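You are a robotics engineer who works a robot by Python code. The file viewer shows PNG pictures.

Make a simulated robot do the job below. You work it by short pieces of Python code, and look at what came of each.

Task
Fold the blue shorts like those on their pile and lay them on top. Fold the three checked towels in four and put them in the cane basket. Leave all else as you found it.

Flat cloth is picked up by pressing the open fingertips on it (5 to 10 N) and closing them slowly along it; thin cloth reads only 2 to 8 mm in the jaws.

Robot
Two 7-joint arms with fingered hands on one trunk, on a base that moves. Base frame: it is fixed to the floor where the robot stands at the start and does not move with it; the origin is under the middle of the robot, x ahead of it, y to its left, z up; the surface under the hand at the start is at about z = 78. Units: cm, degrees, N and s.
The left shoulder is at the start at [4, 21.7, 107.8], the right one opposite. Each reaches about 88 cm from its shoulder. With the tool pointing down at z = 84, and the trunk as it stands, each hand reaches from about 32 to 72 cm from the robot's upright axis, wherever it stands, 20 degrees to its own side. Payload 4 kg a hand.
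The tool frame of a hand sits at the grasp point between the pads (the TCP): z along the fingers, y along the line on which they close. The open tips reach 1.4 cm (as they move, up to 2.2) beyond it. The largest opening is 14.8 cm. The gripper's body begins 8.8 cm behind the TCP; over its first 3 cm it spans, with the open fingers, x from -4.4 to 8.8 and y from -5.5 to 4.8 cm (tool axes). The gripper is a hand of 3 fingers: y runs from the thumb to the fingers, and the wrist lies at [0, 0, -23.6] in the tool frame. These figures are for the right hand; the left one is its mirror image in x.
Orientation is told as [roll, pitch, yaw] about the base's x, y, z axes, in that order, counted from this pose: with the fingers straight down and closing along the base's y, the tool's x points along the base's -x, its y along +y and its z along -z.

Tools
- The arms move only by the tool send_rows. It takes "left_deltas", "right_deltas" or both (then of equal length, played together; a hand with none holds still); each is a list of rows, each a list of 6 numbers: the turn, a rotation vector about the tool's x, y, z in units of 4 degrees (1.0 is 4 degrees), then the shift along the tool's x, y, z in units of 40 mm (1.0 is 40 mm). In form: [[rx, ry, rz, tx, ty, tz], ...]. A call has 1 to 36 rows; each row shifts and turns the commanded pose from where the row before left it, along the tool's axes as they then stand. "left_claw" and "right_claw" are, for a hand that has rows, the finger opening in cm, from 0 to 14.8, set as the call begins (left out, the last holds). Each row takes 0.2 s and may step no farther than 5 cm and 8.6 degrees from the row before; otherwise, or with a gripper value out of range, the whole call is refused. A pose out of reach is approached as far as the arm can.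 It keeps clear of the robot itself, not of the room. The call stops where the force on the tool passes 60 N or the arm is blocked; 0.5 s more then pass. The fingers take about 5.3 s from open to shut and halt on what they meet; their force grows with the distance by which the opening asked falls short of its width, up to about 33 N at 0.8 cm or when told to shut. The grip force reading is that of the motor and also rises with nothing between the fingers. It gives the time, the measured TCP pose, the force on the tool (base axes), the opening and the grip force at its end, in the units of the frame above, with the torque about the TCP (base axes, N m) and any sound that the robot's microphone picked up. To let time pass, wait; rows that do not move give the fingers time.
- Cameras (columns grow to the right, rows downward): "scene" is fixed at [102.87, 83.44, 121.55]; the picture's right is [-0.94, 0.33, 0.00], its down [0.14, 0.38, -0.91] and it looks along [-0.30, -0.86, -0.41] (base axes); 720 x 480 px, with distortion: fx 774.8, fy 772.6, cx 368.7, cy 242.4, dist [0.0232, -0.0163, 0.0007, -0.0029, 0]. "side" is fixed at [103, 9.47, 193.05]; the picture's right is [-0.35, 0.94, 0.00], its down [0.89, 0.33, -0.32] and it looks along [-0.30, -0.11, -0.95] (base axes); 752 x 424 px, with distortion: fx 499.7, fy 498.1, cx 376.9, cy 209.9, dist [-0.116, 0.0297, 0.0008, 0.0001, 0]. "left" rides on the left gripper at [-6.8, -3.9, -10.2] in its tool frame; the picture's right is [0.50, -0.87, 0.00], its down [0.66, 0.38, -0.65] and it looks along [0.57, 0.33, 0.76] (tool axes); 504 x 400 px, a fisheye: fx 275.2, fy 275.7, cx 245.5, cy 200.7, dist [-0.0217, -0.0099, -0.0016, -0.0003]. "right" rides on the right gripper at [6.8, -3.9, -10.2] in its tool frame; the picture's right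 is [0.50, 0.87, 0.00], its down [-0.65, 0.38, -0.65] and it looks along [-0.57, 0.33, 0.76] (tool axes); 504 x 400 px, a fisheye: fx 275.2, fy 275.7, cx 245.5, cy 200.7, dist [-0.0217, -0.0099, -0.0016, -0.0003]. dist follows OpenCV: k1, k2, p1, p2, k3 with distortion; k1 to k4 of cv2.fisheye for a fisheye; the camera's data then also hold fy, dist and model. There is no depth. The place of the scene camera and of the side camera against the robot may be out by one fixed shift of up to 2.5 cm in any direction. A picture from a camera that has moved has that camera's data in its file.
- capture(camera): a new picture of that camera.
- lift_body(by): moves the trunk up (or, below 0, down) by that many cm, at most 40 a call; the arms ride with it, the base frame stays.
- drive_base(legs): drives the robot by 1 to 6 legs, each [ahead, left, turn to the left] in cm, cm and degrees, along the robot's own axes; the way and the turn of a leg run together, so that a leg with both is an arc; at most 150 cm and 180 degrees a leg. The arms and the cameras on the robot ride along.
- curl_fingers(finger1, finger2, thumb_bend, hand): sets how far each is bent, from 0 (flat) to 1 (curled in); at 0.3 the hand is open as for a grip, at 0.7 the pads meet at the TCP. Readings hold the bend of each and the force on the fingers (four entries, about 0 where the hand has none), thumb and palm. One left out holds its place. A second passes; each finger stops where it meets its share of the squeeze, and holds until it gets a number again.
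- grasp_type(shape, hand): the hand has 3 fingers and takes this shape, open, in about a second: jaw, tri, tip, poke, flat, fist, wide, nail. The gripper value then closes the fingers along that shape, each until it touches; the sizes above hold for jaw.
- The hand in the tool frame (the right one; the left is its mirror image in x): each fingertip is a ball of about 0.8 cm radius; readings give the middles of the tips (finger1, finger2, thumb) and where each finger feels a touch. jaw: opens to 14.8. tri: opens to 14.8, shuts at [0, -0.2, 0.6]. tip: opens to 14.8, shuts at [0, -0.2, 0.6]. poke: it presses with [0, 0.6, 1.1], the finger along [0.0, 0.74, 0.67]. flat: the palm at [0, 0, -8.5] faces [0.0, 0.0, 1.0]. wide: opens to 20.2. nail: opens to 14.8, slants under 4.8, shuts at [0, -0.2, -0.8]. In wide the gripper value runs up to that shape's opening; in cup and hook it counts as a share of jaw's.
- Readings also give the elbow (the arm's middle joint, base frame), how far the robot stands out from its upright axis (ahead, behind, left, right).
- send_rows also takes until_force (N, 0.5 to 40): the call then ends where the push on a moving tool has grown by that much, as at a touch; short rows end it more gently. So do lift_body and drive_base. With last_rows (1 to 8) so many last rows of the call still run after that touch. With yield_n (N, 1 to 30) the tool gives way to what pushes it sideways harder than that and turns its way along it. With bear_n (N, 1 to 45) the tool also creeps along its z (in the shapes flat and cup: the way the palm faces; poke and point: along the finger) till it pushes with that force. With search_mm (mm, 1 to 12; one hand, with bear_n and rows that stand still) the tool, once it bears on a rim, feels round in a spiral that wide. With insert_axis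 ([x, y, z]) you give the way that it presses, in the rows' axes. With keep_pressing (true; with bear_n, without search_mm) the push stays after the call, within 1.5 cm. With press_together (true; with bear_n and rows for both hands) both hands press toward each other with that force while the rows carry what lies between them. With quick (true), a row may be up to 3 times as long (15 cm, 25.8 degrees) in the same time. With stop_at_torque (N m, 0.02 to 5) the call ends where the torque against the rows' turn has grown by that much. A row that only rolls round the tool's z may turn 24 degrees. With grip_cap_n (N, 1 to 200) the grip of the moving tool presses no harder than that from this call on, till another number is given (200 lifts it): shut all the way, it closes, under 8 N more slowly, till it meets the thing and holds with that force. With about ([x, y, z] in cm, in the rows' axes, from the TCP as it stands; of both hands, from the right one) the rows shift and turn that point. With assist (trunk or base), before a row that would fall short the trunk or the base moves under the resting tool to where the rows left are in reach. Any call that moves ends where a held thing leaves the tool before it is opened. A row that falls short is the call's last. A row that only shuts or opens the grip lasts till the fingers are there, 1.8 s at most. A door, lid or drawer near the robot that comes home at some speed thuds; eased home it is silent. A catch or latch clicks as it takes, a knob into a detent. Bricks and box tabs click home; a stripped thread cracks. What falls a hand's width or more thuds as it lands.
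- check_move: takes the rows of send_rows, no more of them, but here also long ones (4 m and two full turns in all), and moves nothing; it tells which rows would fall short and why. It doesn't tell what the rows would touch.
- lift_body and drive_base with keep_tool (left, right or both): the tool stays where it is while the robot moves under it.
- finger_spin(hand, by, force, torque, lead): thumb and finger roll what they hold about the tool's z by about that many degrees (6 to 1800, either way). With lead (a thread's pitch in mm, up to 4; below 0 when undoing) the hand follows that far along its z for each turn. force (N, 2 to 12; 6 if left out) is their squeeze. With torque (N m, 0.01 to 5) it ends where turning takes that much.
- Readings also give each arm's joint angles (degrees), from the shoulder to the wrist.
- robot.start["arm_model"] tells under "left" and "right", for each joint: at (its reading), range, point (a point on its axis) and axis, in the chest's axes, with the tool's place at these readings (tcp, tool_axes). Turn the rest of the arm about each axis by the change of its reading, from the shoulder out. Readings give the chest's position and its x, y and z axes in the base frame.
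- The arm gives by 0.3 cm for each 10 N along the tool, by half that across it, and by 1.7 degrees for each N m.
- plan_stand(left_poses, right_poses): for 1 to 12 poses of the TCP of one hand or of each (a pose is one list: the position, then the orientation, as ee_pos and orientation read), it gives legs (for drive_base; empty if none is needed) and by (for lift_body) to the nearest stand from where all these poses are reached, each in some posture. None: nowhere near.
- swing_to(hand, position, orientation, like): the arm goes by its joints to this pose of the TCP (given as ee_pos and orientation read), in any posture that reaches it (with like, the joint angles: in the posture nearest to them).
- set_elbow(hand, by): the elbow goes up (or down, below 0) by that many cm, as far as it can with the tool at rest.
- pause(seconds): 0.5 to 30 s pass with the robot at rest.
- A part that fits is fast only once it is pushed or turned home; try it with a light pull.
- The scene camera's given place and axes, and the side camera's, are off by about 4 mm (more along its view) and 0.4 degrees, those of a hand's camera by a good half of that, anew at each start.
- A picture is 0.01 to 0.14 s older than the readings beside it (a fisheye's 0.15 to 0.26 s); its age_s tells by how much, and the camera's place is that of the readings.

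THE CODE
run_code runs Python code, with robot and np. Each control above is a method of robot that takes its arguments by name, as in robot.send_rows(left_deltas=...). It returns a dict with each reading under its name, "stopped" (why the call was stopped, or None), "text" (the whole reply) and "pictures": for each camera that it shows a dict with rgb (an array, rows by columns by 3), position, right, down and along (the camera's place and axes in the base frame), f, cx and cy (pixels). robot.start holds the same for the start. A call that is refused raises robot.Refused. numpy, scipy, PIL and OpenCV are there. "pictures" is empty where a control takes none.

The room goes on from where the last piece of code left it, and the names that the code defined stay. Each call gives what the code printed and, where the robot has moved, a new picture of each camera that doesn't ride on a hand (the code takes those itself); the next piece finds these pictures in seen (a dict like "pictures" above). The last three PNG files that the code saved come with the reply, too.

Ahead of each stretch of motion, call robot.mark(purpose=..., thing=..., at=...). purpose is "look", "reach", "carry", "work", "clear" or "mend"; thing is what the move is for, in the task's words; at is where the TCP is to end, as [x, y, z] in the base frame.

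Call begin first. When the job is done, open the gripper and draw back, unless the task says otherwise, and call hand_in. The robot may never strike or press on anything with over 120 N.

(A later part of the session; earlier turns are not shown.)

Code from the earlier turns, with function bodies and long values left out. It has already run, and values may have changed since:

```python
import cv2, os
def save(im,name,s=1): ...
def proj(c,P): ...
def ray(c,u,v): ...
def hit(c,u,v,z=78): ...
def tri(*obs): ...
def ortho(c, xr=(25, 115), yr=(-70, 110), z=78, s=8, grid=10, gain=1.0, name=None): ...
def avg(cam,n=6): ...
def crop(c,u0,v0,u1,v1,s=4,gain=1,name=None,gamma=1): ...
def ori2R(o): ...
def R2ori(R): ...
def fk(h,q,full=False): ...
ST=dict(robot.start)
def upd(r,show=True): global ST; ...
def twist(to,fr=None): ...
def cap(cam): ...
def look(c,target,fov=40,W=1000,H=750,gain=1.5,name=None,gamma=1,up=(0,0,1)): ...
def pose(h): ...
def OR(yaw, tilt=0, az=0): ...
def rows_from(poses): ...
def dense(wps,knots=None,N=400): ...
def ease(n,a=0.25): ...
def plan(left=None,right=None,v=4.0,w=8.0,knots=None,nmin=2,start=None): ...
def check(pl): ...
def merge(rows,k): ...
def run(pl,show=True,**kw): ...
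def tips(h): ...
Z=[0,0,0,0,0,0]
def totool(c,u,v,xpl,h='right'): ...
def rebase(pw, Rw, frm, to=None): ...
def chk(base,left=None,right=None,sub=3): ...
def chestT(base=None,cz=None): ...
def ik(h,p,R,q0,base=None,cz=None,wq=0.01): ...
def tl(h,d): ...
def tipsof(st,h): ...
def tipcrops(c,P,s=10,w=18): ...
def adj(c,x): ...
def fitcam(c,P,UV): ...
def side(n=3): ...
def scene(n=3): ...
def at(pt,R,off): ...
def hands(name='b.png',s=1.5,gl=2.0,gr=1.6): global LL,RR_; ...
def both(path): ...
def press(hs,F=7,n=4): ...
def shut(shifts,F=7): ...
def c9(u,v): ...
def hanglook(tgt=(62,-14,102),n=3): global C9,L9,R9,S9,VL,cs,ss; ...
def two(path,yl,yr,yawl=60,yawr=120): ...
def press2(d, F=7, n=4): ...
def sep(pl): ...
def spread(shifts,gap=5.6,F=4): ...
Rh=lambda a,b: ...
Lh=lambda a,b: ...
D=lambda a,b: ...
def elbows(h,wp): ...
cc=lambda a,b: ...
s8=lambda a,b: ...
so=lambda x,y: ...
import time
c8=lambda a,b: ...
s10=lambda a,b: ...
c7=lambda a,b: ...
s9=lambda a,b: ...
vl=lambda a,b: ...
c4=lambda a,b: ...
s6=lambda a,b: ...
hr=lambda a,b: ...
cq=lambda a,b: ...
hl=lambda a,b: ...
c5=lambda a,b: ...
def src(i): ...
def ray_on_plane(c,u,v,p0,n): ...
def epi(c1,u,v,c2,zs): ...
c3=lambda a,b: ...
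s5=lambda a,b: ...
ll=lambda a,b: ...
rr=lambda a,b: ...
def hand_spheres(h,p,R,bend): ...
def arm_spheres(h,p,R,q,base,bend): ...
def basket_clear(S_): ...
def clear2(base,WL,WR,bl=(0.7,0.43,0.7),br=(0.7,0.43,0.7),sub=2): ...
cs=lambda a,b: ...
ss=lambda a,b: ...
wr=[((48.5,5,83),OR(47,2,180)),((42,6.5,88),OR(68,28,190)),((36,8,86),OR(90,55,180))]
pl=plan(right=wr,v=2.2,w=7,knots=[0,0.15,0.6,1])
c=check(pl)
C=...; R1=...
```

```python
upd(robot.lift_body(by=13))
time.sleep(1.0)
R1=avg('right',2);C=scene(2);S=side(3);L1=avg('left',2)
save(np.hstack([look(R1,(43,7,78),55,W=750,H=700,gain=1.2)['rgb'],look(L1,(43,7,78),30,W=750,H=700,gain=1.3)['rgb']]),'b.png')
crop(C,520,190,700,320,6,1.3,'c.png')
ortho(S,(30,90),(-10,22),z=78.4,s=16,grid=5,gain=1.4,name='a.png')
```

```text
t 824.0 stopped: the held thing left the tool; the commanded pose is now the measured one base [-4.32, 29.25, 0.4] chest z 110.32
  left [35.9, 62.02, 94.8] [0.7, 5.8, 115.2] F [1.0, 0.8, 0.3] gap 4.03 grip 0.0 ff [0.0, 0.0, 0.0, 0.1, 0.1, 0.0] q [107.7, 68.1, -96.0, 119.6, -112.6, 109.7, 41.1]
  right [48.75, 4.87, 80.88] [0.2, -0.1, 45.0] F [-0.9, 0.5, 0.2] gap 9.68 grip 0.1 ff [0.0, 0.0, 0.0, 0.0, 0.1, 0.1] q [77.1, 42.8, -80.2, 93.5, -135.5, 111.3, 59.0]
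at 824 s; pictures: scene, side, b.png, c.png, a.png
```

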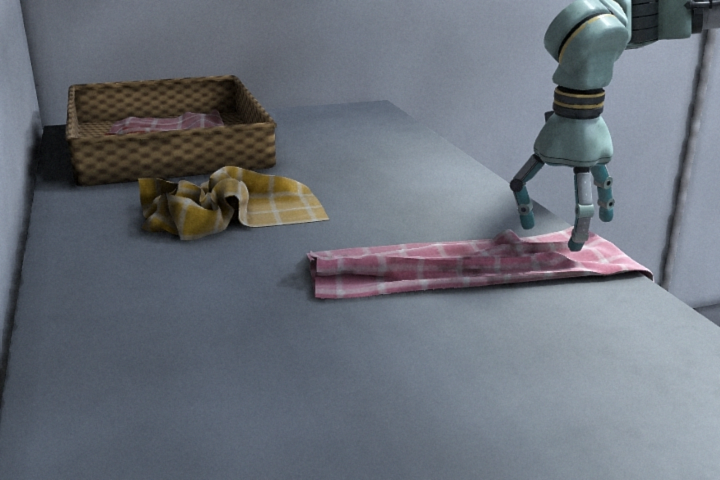

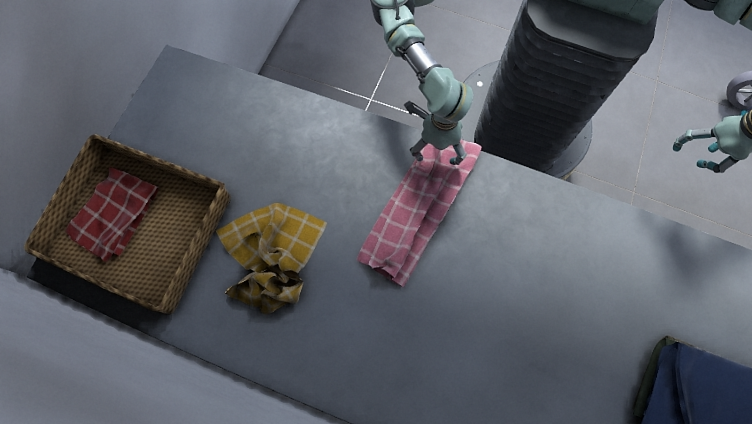

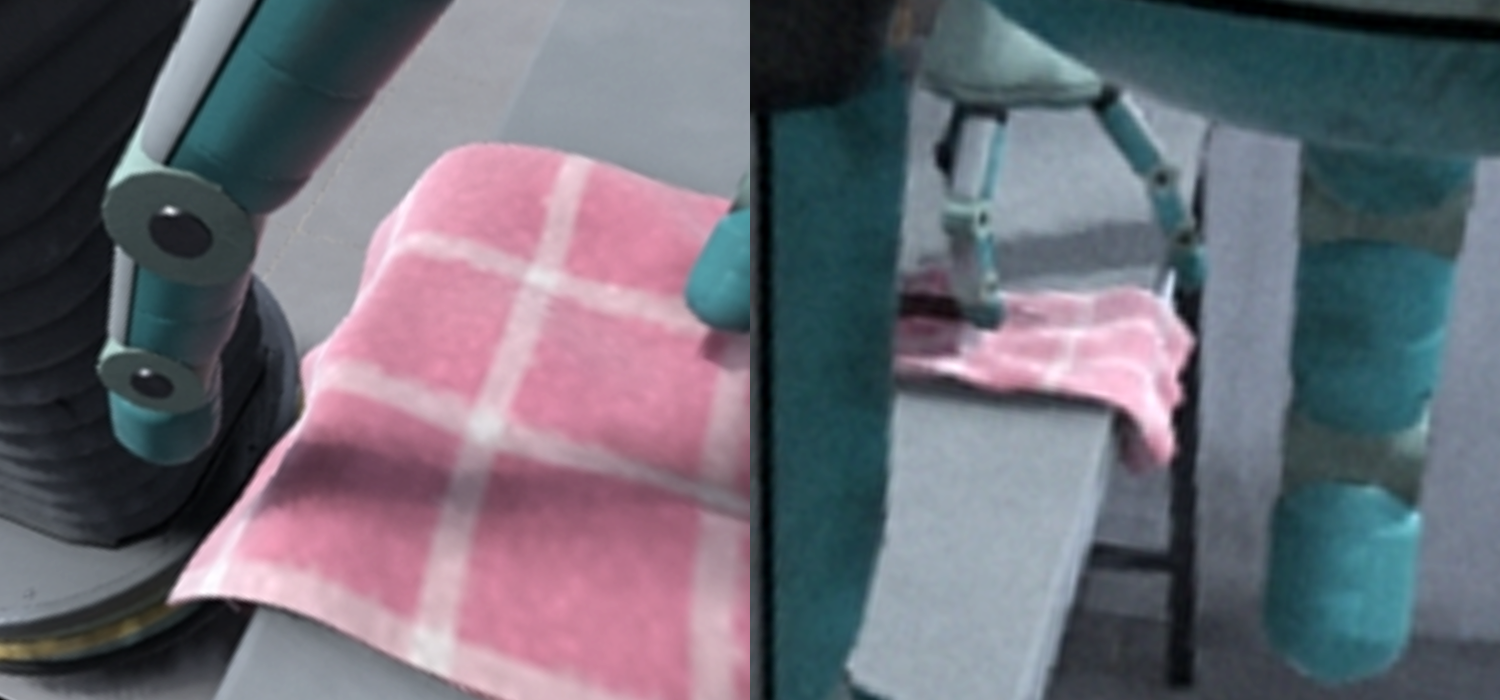

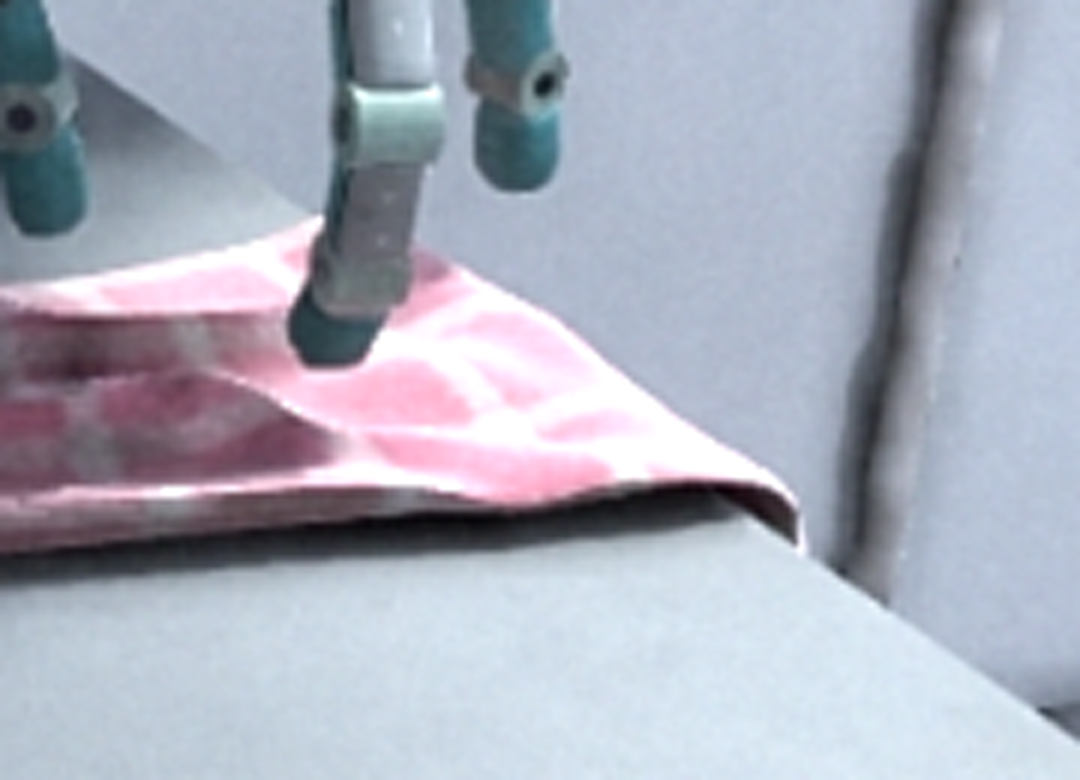

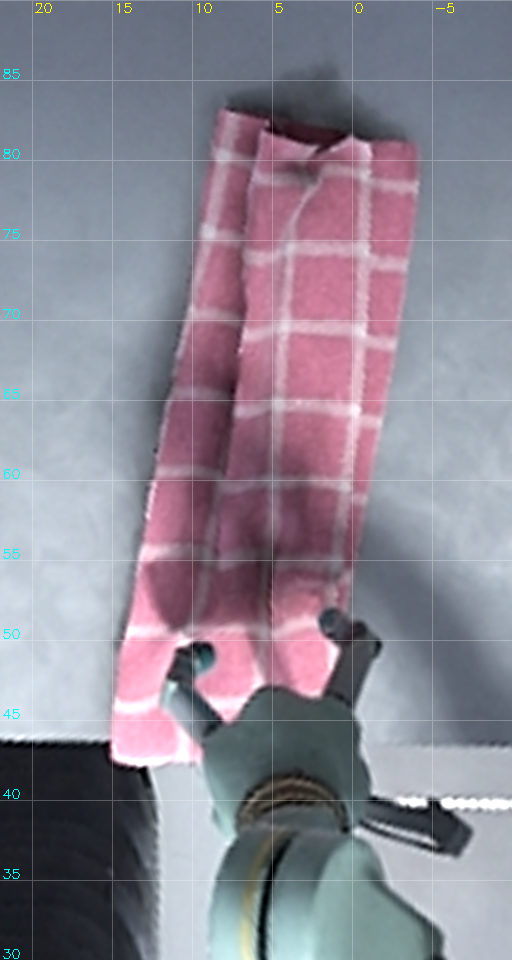

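```python
wr=[((48,4.9,83.5),OR(47,2,200)),((41,6,85),OR(70,28,225)),((35,7,81),OR(92,58,215)),((33.5,7.5,77),OR(105,82,198))]
pl=plan(right=wr,v=2.2,w=7,knots=[0,0.12,0.45,0.78,1])
c=check(pl);elbows('right',wr)
if 'every row' in c['text']:
    r=run(pl,right_claw=9)
    print(tips('right'))
    R1=avg('right',2);L1=avg('left',2)
    VR=look(R1,(43,7,77),60,W=1000,H=750,gain=1.2,name='b.png')
    VL=look(L1,(41,7,77),25,W=900,H=700,gain=1.4,name='a.png')
```

```text
30 rows: every row is in reach
right fingertips at the last pose, as now bent (base frame): [[35.7, 1.0, 72.7], [32.6, 11.5, 75.1], [34.8, 7.7, 81.7]]
[48.   4.9 83.5] err 0.00 elbow [ 28.  -15.6 105.6]
[41  6 85] err 0.00 elbow [ 16.8 -24.4 104. ]
[35  7 81] err 0.01 elbow [ -0.5 -24.8  93.1]
[33.5  7.5 77. ] err 0.00 elbow [-15.6  -7.1  80.6]
t 831.3 stopped: None base [-4.31, 29.26, 0.4] chest z 109.41
  left [35.89, 62.02, 95.03] [0.6, 5.9, 115.2] F [0.7, 1.2, -0.5] gap 4.03 grip 0.0 ff [0.0, 0.1, 0.0, 0.1, 0.1, 0.0] q [109.2, 67.6, -95.8, 118.7, -112.2, 111.3, 40.2]
  right [33.53, 7.55, 77.22] [-81.9, -2.9, 107.6] F [1.8, 1.8, 3.0] gap 8.96 grip 0.1 ff [0.0, 0.0, 0.0, 0.1, 0.0, 0.0] q [-33.3, 21.5, 1.0, 133.7, -153.9, 19.2, -14.2]
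[[35.13  3.33 74.21]
 [32.26 12.19 74.86]
 [34.86  7.68 82.41]]
at 831 s; pictures: scene, side, b.png, a.png
```

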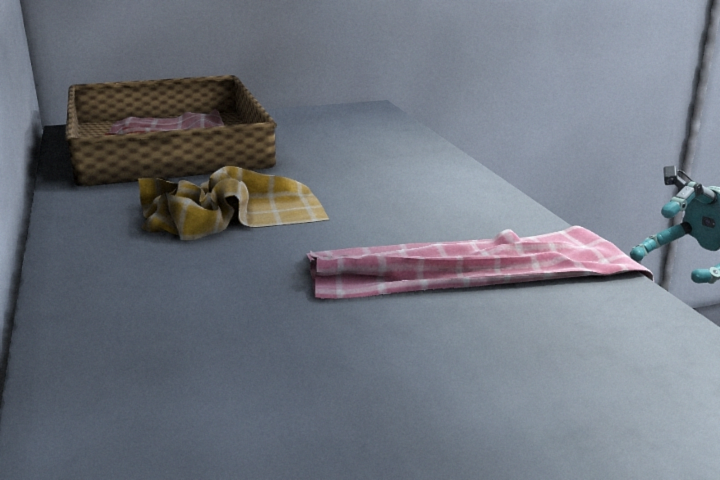

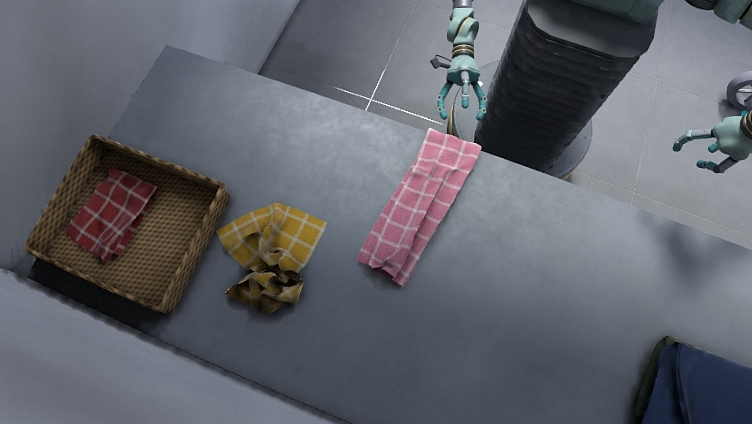

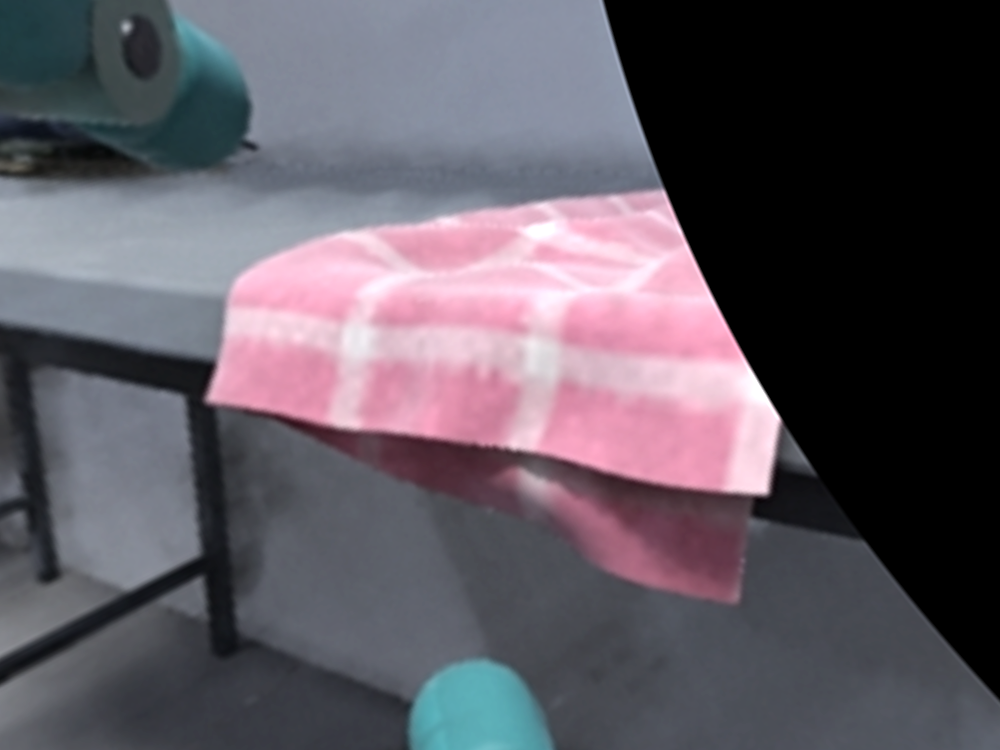

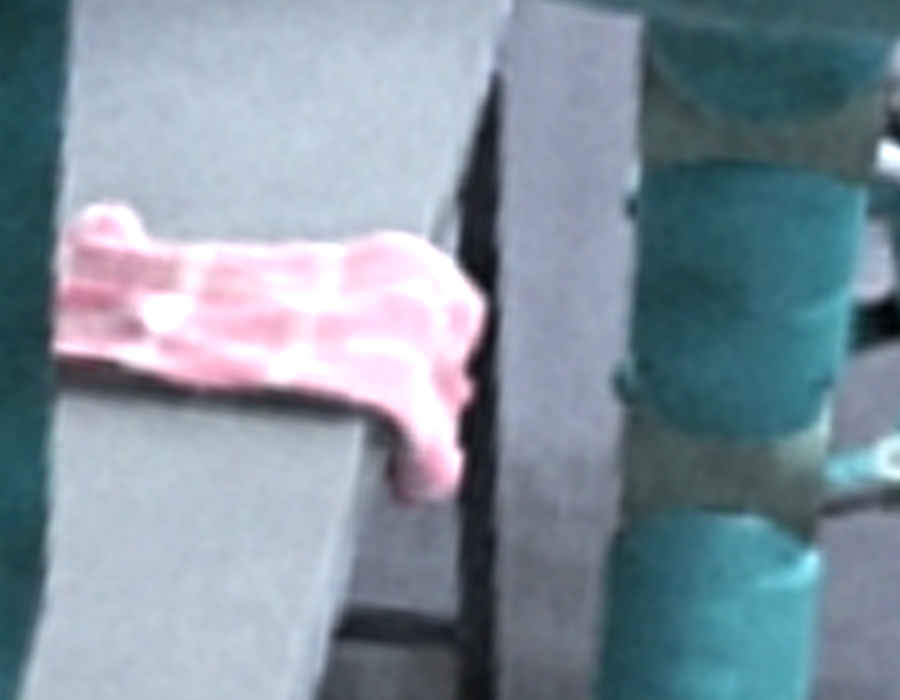

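```python
def onx(c,u,v,x):
    o=np.array(c['position'],float);r_=np.array(c['along'])+(u-c['cx'])/c['f']*np.array(c['right'])+(v-c['cy'])/c['f']*np.array(c['down']);return o+r_*(x-o[0])/r_[0]
print(VR['position'],VL['position'])
for n,uv in dict(foldend=(207,401),topmid=(520,448),topcorner=(768,494),botmid=(480,500),botmid2=(600,570),botcorner=(738,602)).items():
    print(n,[onx(VR,*uv,x).round(1) for x in (40,41,42,43)])
for n,uv in dict(top=(100,280),under=(100,343),apron=(100,382),under2=(810,472),apron2=(810,530)).items():
    print(n,[onx(VR,*uv,x).round(1) for x in (43.5,46,48)])
print(tri((VR,207,401),(VL,420,500)),tri((VR,768,494),(VL,485,315)),tri((VR,738,602),(VL,472,390)))
S=side(3);ortho(S,(32,56),(-6,22),z=77,s=32,grid=2,gain=1.3,name='a.png')
```

```text
[26.59 -2.08 82.2 ] [ 36.16  70.87 104.41]
foldend [array([40. , 13.1, 76.3]), array([41. , 14.2, 75.9]), array([42. , 15.3, 75.4]), array([43. , 16.4, 75. ])]
topmid [array([40. ,  4.9, 76.6]), array([41. ,  5.4, 76.2]), array([42. ,  6. , 75.8]), array([43. ,  6.5, 75.3])]
topcorner [array([40. ,  0.4, 76.6]), array([41. ,  0.6, 76.2]), array([42. ,  0.8, 75.8]), array([43. ,  1. , 75.4])]
botmid [array([40. ,  5.8, 75.4]), array([41. ,  6.4, 74.9]), array([42. ,  7. , 74.4]), array([43. ,  7.5, 73.8])]
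botmid2 [array([40. ,  3.2, 74.5]), array([41. ,  3.6, 74. ]), array([42. ,  4. , 73.4]), array([43. ,  4.4, 72.8])]
botcorner [array([40. ,  0.7, 74.6]), array([41. ,  0.9, 74. ]), array([42. ,  1.2, 73.4]), array([43. ,  1.4, 72.9])]
top [array([43.5, 21.1, 78. ]), array([46. , 24.5, 77.3]), array([48. , 27.3, 76.8])]
under [array([43.5, 21.5, 76. ]), array([46., 25., 75.]), array([48. , 27.8, 74.3])]
apron [array([43.5, 21.7, 74.7]), array([46. , 25.2, 73.6]), array([48. , 28.1, 72.7])]
under2 [array([43.5,  0.3, 75.8]), array([46. ,  0.6, 74.8]), array([48. ,  0.9, 74.1])]
apron2 [array([43.5,  0.2, 74.6]), array([46. ,  0.5, 73.4]), array([48. ,  0.8, 72.5])]
(array([41.46, 14.9 , 75.46]), [0.19766855484416687, 0.19766855484415458]) (array([40.32,  0.62, 76.1 ]), [0.3801164972145153, 0.3801164972144956]) (array([40.9 ,  1.18, 73.44]), [0.5849961097649862, 0.5849961097649844])
at 831 s; pictures: a.png
```

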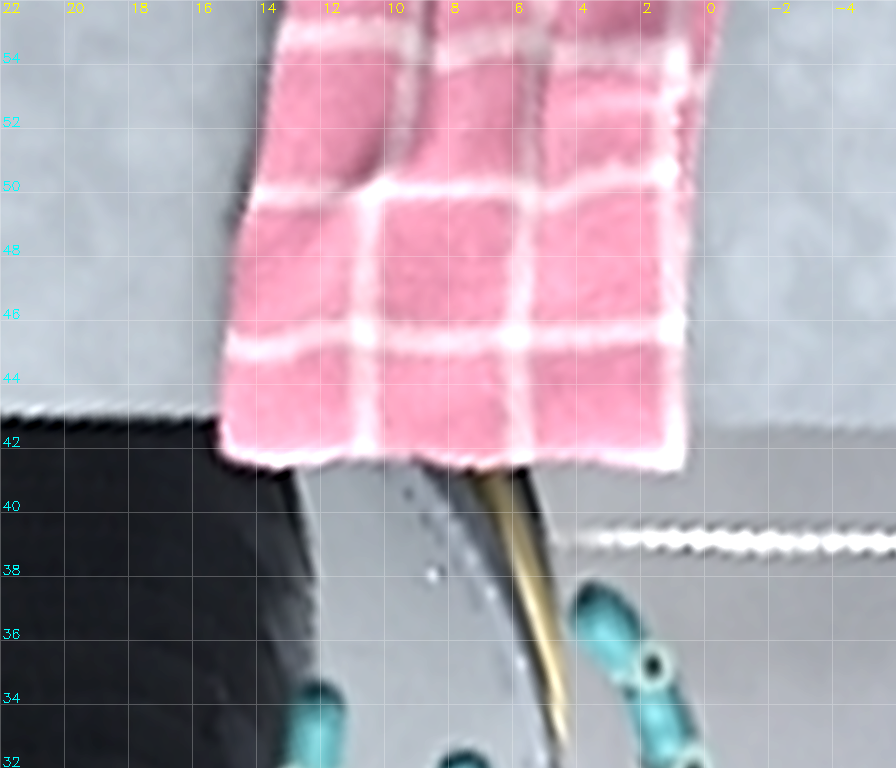

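```python
Rg=OR(100,95,190)
wr=[((37.5,7.6,74.6),OR(102,90,193)),((40,7.8,73.9),Rg),((42.5,7.9,73.9),Rg)]
c=check(plan(right=wr+[((42.5,7.9,75.7),Rg),((41.4,7.9,78.0),Rg)],v=1.2,w=4))
if 'every row' in c['text']:
    upd(robot.curl_fingers(finger1=0.62,finger2=0.62,thumb_bend=0.33,hand='right'),False)
    r=run(plan(right=wr,v=1.2,w=4),until_force=5)
    print(tips('right'),ST['right_bend'])
    R1=avg('right',2);L1=avg('left',2)
    save(np.clip(R1['rgb']*1.2,0,255).astype(np.uint8),'b.png',2)
    VL=look(L1,(41,7,77),25,W=900,H=700,gain=1.4,name='a.png')
```

```text
20 rows: every row is in reach
right fingertips at the last pose, as now bent (base frame): [[43.1, 3.5, 75.4], [41.5, 12.6, 75.5], [41.5, 7.9, 83.4]]
t 837.0 stopped: None base [-4.31, 29.26, 0.4] chest z 109.37
  left [35.9, 62.04, 95.02] [0.6, 5.9, 115.2] F [0.8, 0.8, -0.8] gap 4.03 grip 0.0 ff [0.0, 0.1, 0.1, 0.0, 0.0, 0.0] q [109.2, 67.6, -95.8, 118.8, -112.1, 111.4, 40.2]
  right [42.47, 7.87, 73.98] [-95.0, 0.2, 99.9] F [2.5, 2.2, 2.2] gap 7.79 grip 0.0 ff [0.0, 0.0, 0.0, 0.0, 0.0, 0.0] q [-18.0, 15.8, -7.9, 110.4, -135.4, -7.1, -28.9]
[[43.45  6.07 72.96]
 [42.84  9.97 72.96]
 [42.28  7.88 81.86]] [0.62, 0.62, 0.35]
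at 837 s; pictures: scene, side, b.png, a.png
```

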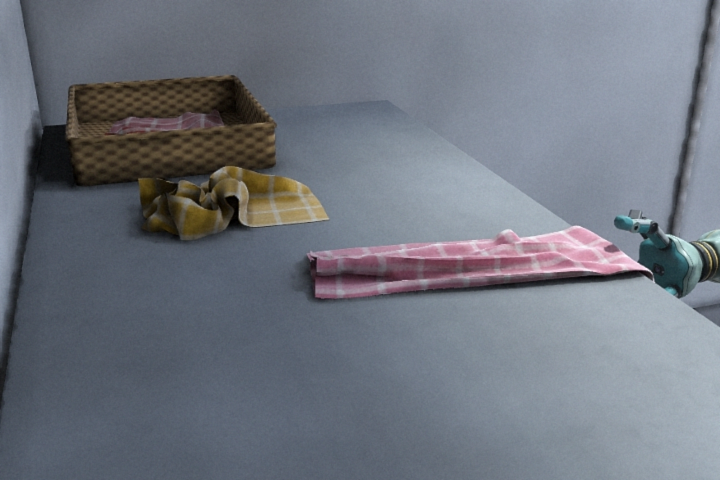

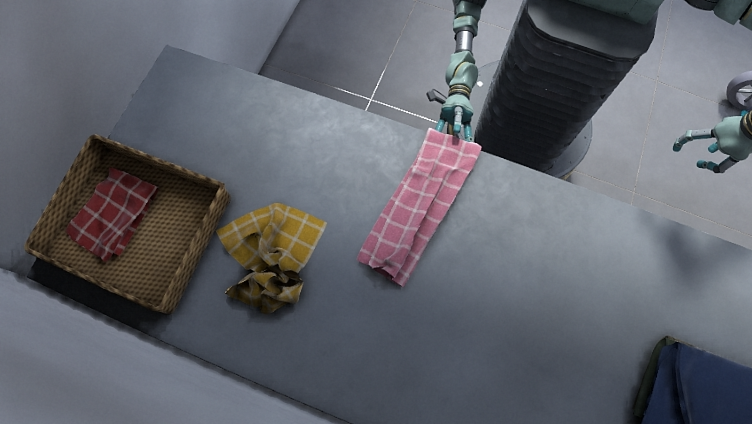

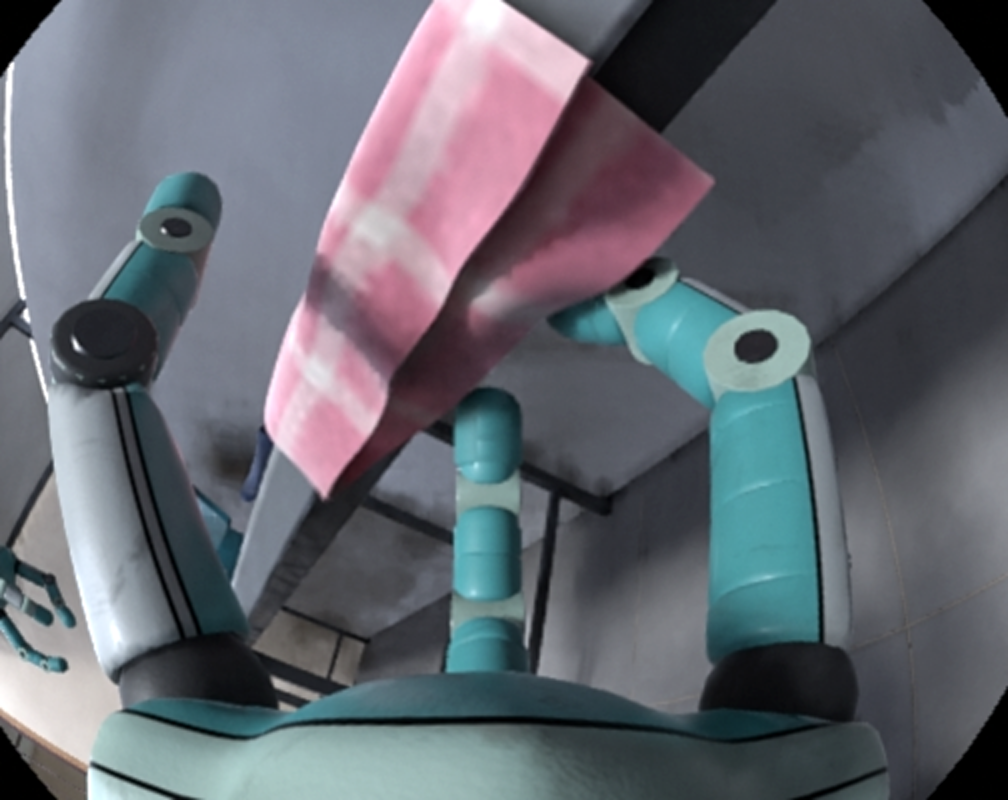

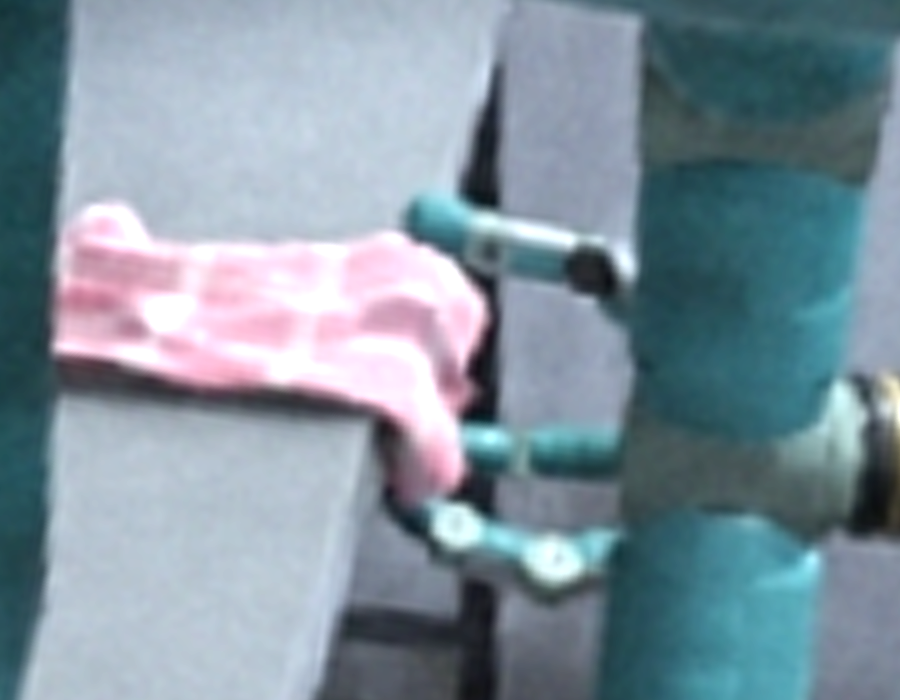

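```python
wr=[((42.4,7.9,75.5),Rg),((41.55,7.9,76.5),Rg),((41.3,7.9,78.1),OR(100,92,190))]
r=run(plan(right=wr,v=0.6,w=4),until_force=5)
print(tips('right'),ST['right_bend'])
time.sleep(0.8)
R1=avg('right',2);L1=avg('left',2)
save(np.clip(R1['rgb']*1.2,0,255).astype(np.uint8),'b.png',2)
VL=look(L1,(41,7,77),25,W=900,H=700,gain=1.4,name='a.png')
```

```text
t 839.6 stopped: stopped in row 9 (right hand): the force on the tool changed by as much as was asked; the commanded pose now lies on the row's line, as far along as the tool got base [-4.3, 29.25, 0.4] chest z 109.36
  left [35.95, 61.95, 95.04] [0.6, 5.9, 115.2] F [0.4, 0.6, -1.0] gap 4.03 grip 0.0 ff [0.0, 0.1, 0.0, 0.0, 0.0, 0.0] q [109.3, 67.7, -95.8, 118.9, -112.1, 111.4, 40.2]
  right [41.44, 7.81, 76.46] [-93.4, -0.6, 100.1] F [3.2, -0.1, -9.0] gap 7.96 grip 5.6 ff [12.0, 0.1, 0.0, 0.0, 0.0, 0.0] q [-20.6, 11.6, -2.2, 118.3, -137.5, 4.5, -33.8]
[[42.56  6.1  75.2 ]
 [41.78  9.92 75.45]
 [41.48  7.75 84.35]] [0.62, 0.62, 0.35]
at 840 s; pictures: scene, side, b.png, a.png
```

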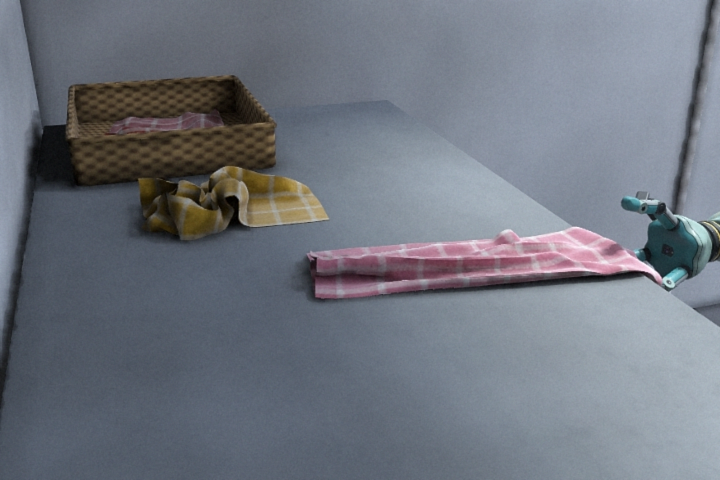

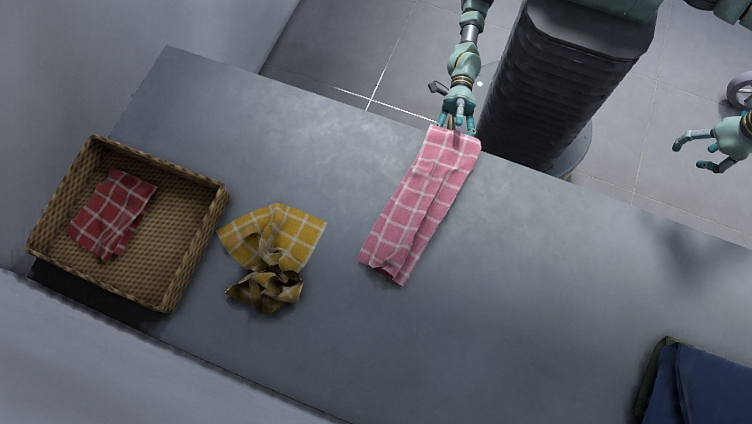

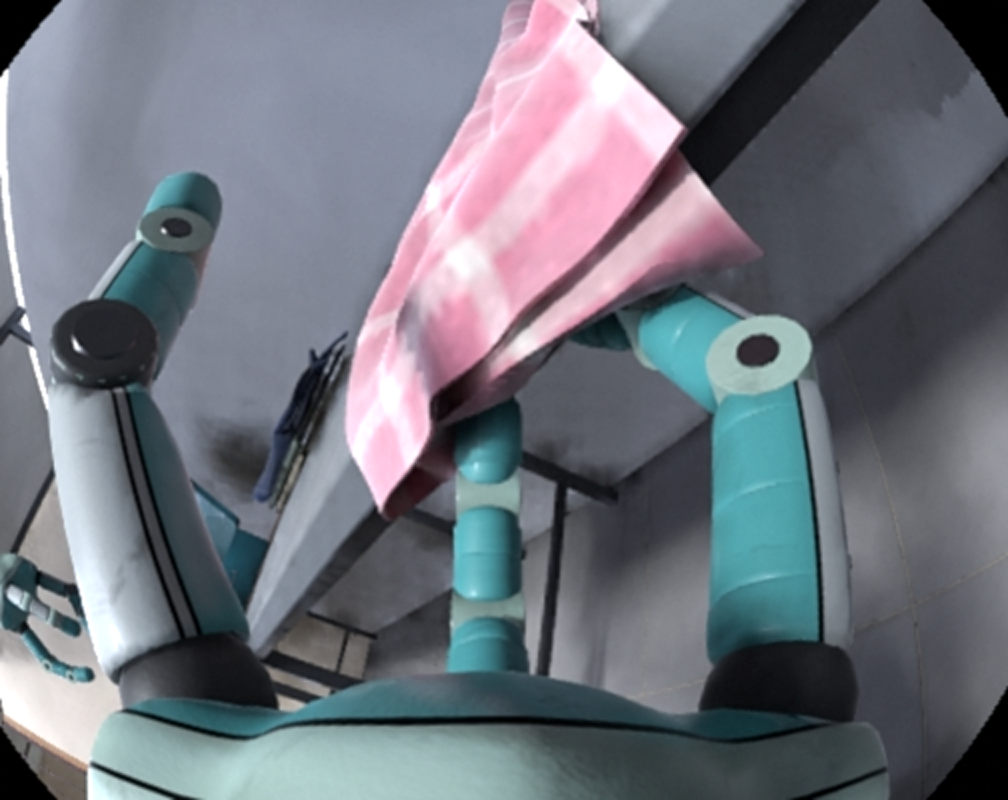

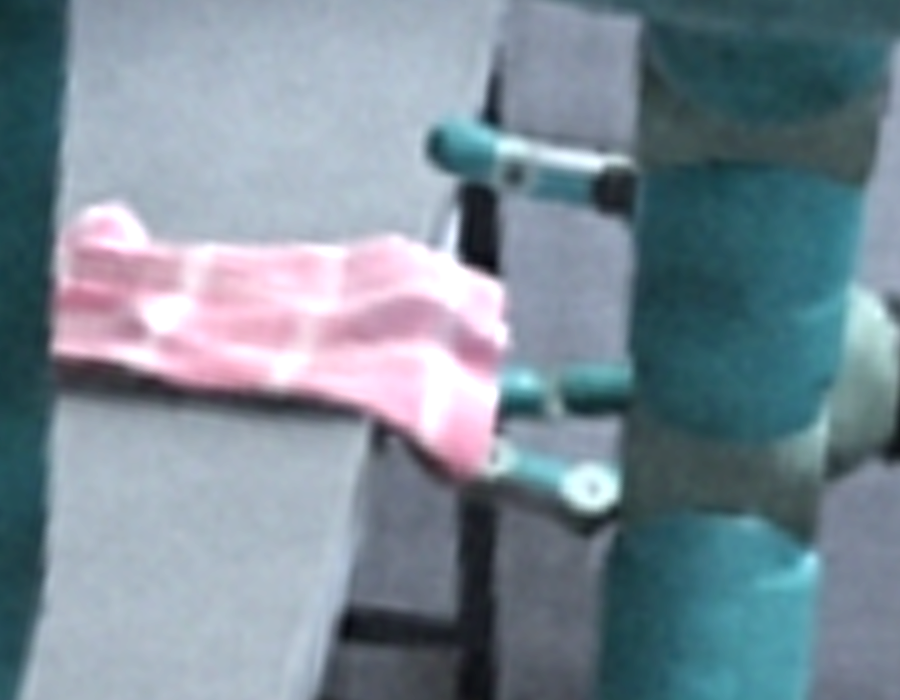

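```python
run(plan(right=[((40.55,7.85,76.3),Rg)],v=0.6,w=4),show=False)
wr=[((40.5,7.9,78.4),OR(100,91,190)),((40.7,7.9,80.3),OR(100,86,190)),((41.4,8.0,80.7),OR(100,84,190))]
r=run(plan(right=wr,v=0.6,w=4),until_force=4)
print(tips('right'),ST['right_bend'])
time.sleep(0.8)
R1=avg('right',2);L1=avg('left',2)
save(np.clip(R1['rgb']*1.2,0,255).astype(np.uint8),'b.png',2)
VL=look(L1,(41,7,79),25,W=900,H=700,gain=1.4,name='a.png')
C=scene(2);crop(C,540,170,720,320,6,1.3,'c.png')
```

```text
t 843.6 stopped: None base [-4.31, 29.26, 0.4] chest z 109.31
  left [35.89, 62.03, 95.01] [0.6, 5.9, 115.2] F [0.9, 0.3, -0.2] gap 4.03 grip 0.1 ff [0.0, 0.1, 0.0, 0.0, 0.1, 0.0] q [109.3, 67.6, -95.8, 118.8, -112.1, 111.5, 40.2]
  right [41.31, 8.02, 80.67] [-84.5, 0.0, 99.9] F [1.5, 1.5, 2.9] gap 7.78 grip 0.1 ff [0.1, 0.0, 0.0, 0.0, 0.0, 0.0] q [-17.5, 0.9, 8.3, 133.0, -158.5, 40.1, -35.5]
[[42.18  6.25 79.52]
 [41.49 10.09 79.54]
 [42.54  8.25 88.46]] [0.62, 0.62, 0.35]
at 844 s; pictures: scene, side, b.png, a.png, c.png
```

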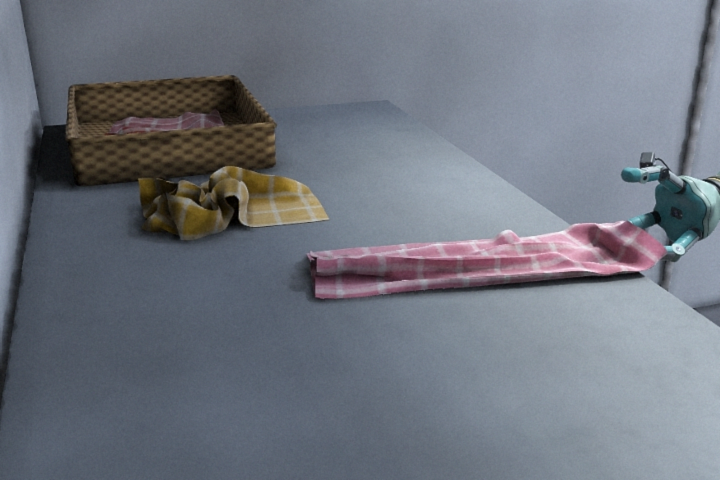

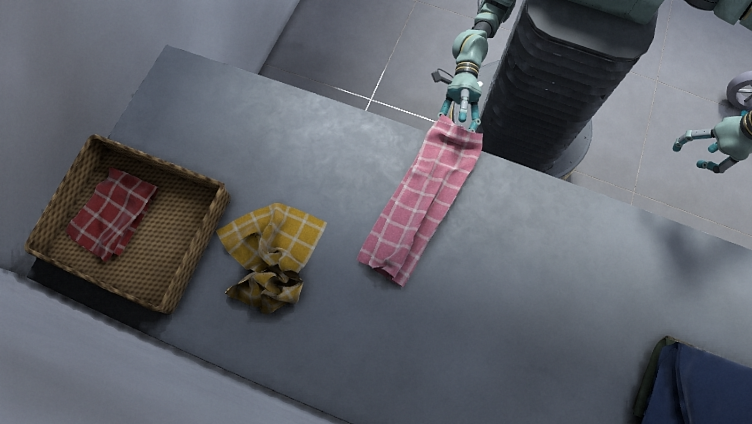

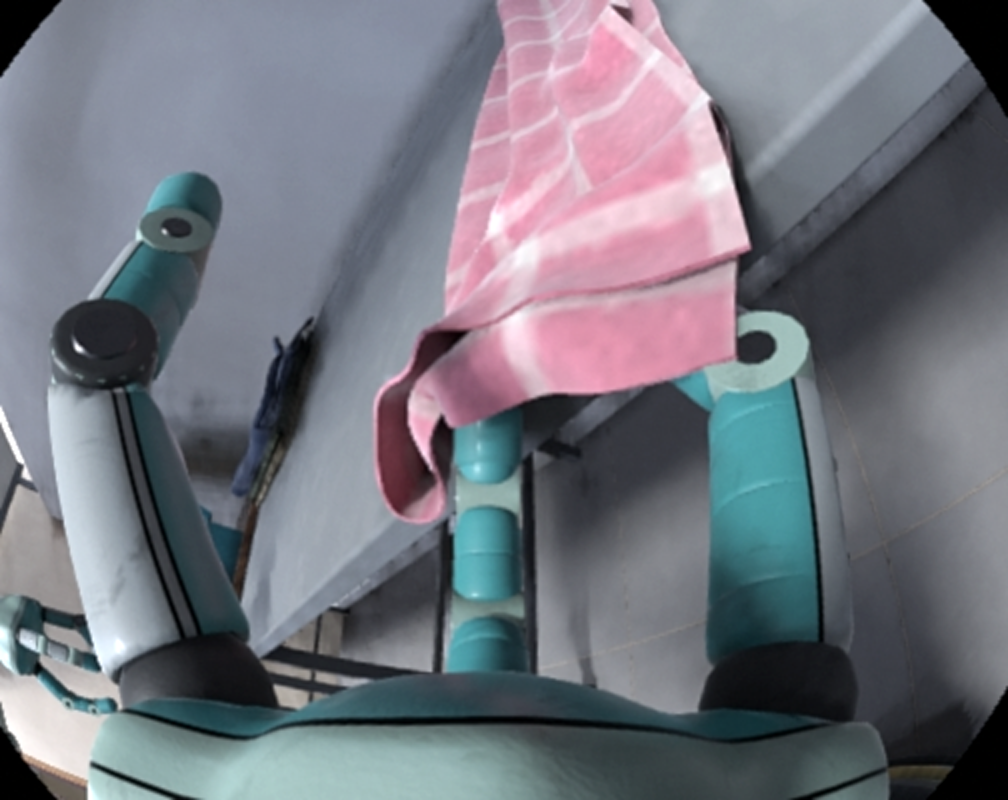

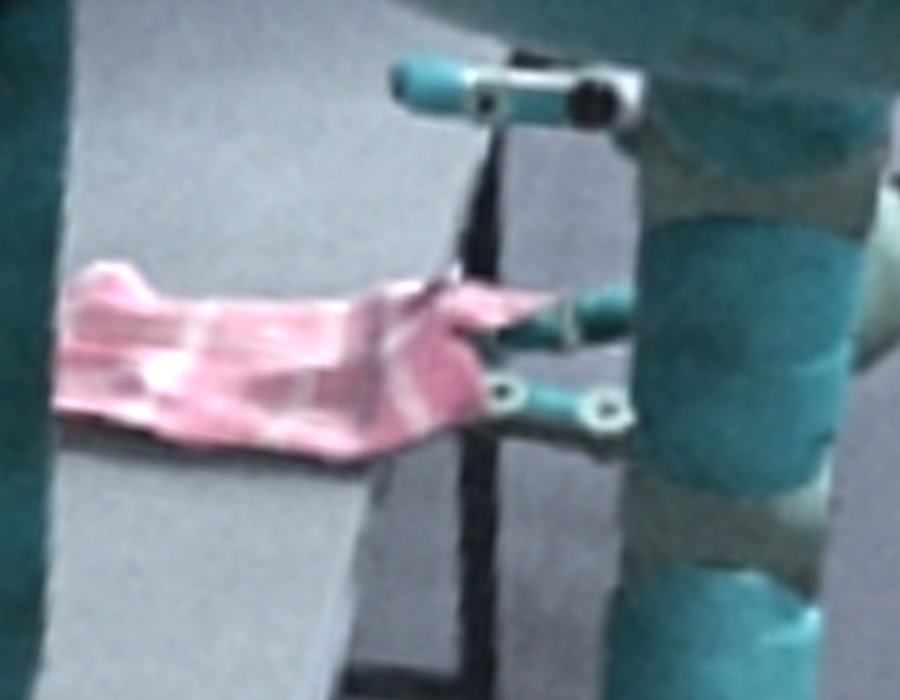

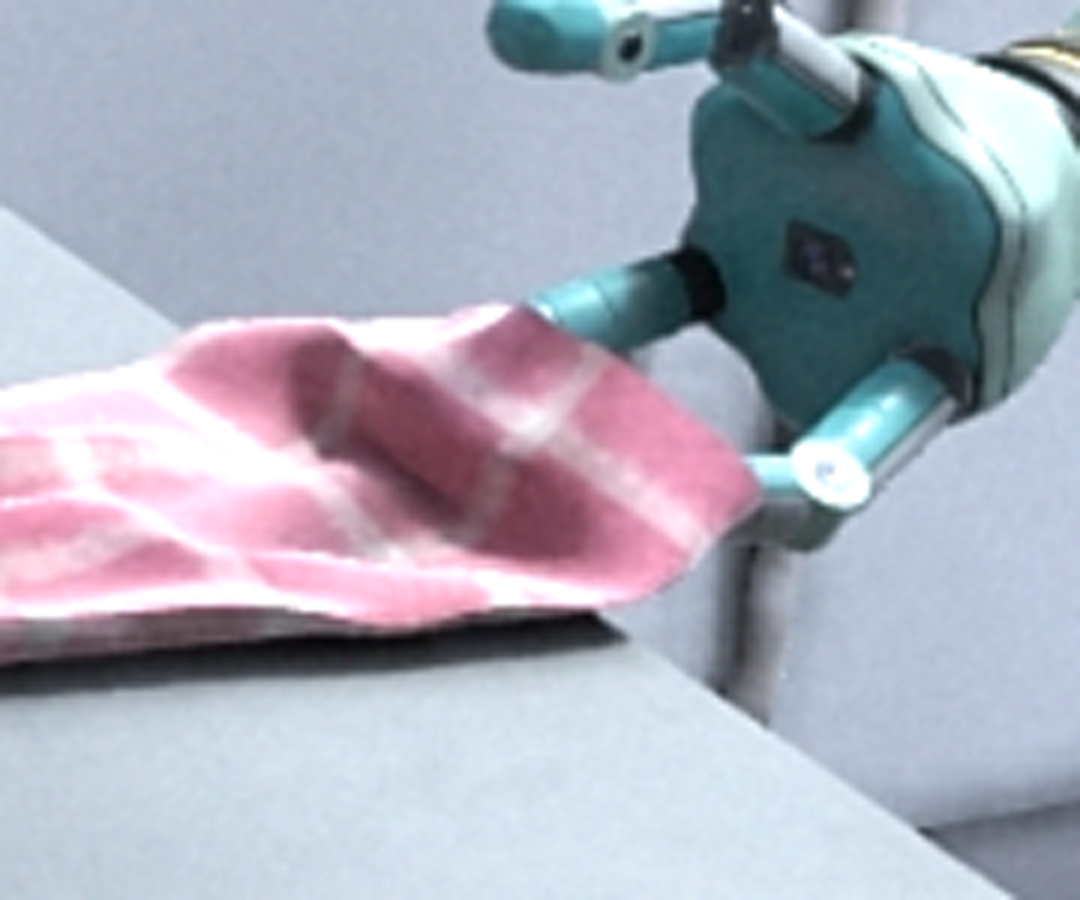

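```python
S=side(3)
r2=lambda a,b:(R1,(a+.5)/2-.5,(b+.5)/2-.5)
for uv in [(530,298),(480,322),(445,331),(650,278)]:
    print(uv,[hit(*r2(*uv),z).round(1) for z in (80.5,81.5,82.5)])
print(tri(r2(535,296),(C,540+590/6,170+345/6)))
im=ortho(S,(34,50),(0,16),z=81.6,s=50,grid=1,gain=1.2,name='a.png')
```

```text
(530, 298) [array([42.6,  6.5, 80.5]), array([40.7,  5.2, 81.5]), array([38.8,  3.8, 82.5])]
(480, 322) [array([44. ,  9. , 80.5]), array([41.8,  7.1, 81.5]), array([39.6,  5.3, 82.5])]
(445, 331) [array([45.7, 11.4, 80.5]), array([43.2,  9. , 81.5]), array([40.6,  6.7, 82.5])]
(650, 278) [array([39.8,  3.1, 80.5]), array([38.5,  2.4, 81.5]), array([37.1,  1.7, 82.5])]
(array([40.01,  6.3 , 80.88]), [1.4622890158048742, 1.4622890158048722])
at 844 s; pictures: a.png
```

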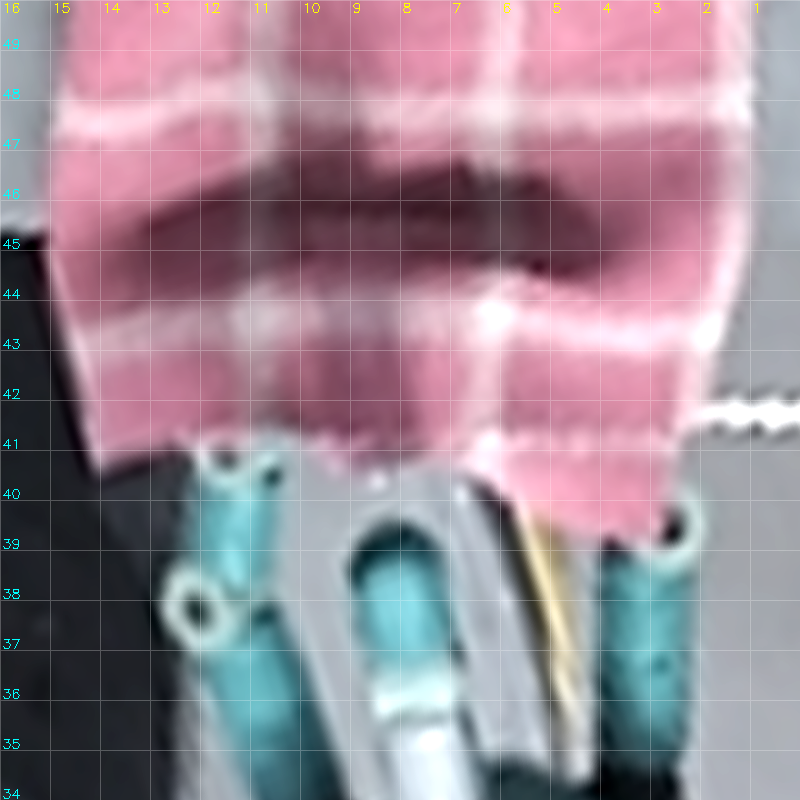

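```python
robot.mark(purpose='mend',thing='overhanging end of the doubled pink towel',at=[41,8,80])
upd(robot.curl_fingers(finger1=0.68,finger2=0.68,thumb_bend=0.72,hand='right'),False)
if ST['right_bend'][2]<0.66: upd(robot.send_rows(right_deltas=[Z]*5),False)
print(ST['right_bend'],ST['right_fingertips'])
run(plan(right=[((38.6,8.1,79.3),OR(100,88,190))],v=0.9,w=3))
time.sleep(0.8)
R1=avg('right',2);L1=avg('left',2);S=side(3)
save(np.clip(R1['rgb']*1.2,0,255).astype(np.uint8),'b.png',2)
VL=look(L1,(41,7,79),25,W=900,H=700,gain=1.4,name='c.png')
im=ortho(S,(32,50),(0,18),z=79.5,s=44,grid=1,gain=1.2,name='a.png')
```

```text
[0.68, 0.68, 0.69] [[1.0, 0.73, 0.59], [-0.97, 0.71, 0.58], [0.0, -0.86, 0.46]]
t 846.2 stopped: None base [-4.3, 29.26, 0.4] chest z 109.38
  left [35.88, 62.04, 95.04] [0.6, 6.0, 115.2] F [0.6, 0.6, -0.1] gap 4.03 grip 0.0 ff [0.1, 0.0, 0.0, 0.1, 0.0, 0.1] q [109.2, 67.6, -95.8, 118.8, -112.1, 111.4, 40.2]
  right [38.55, 8.06, 79.32] [-87.6, 0.0, 99.9] F [2.4, 2.1, 2.3] gap 0.29 grip 0.1 ff [0.0, 0.0, 0.1, 0.0, 0.1, 0.1] q [-24.0, 1.7, 7.4, 131.2, -145.8, 27.9, -41.7]
at 846 s; pictures: scene, side, b.png, c.png, a.png
```

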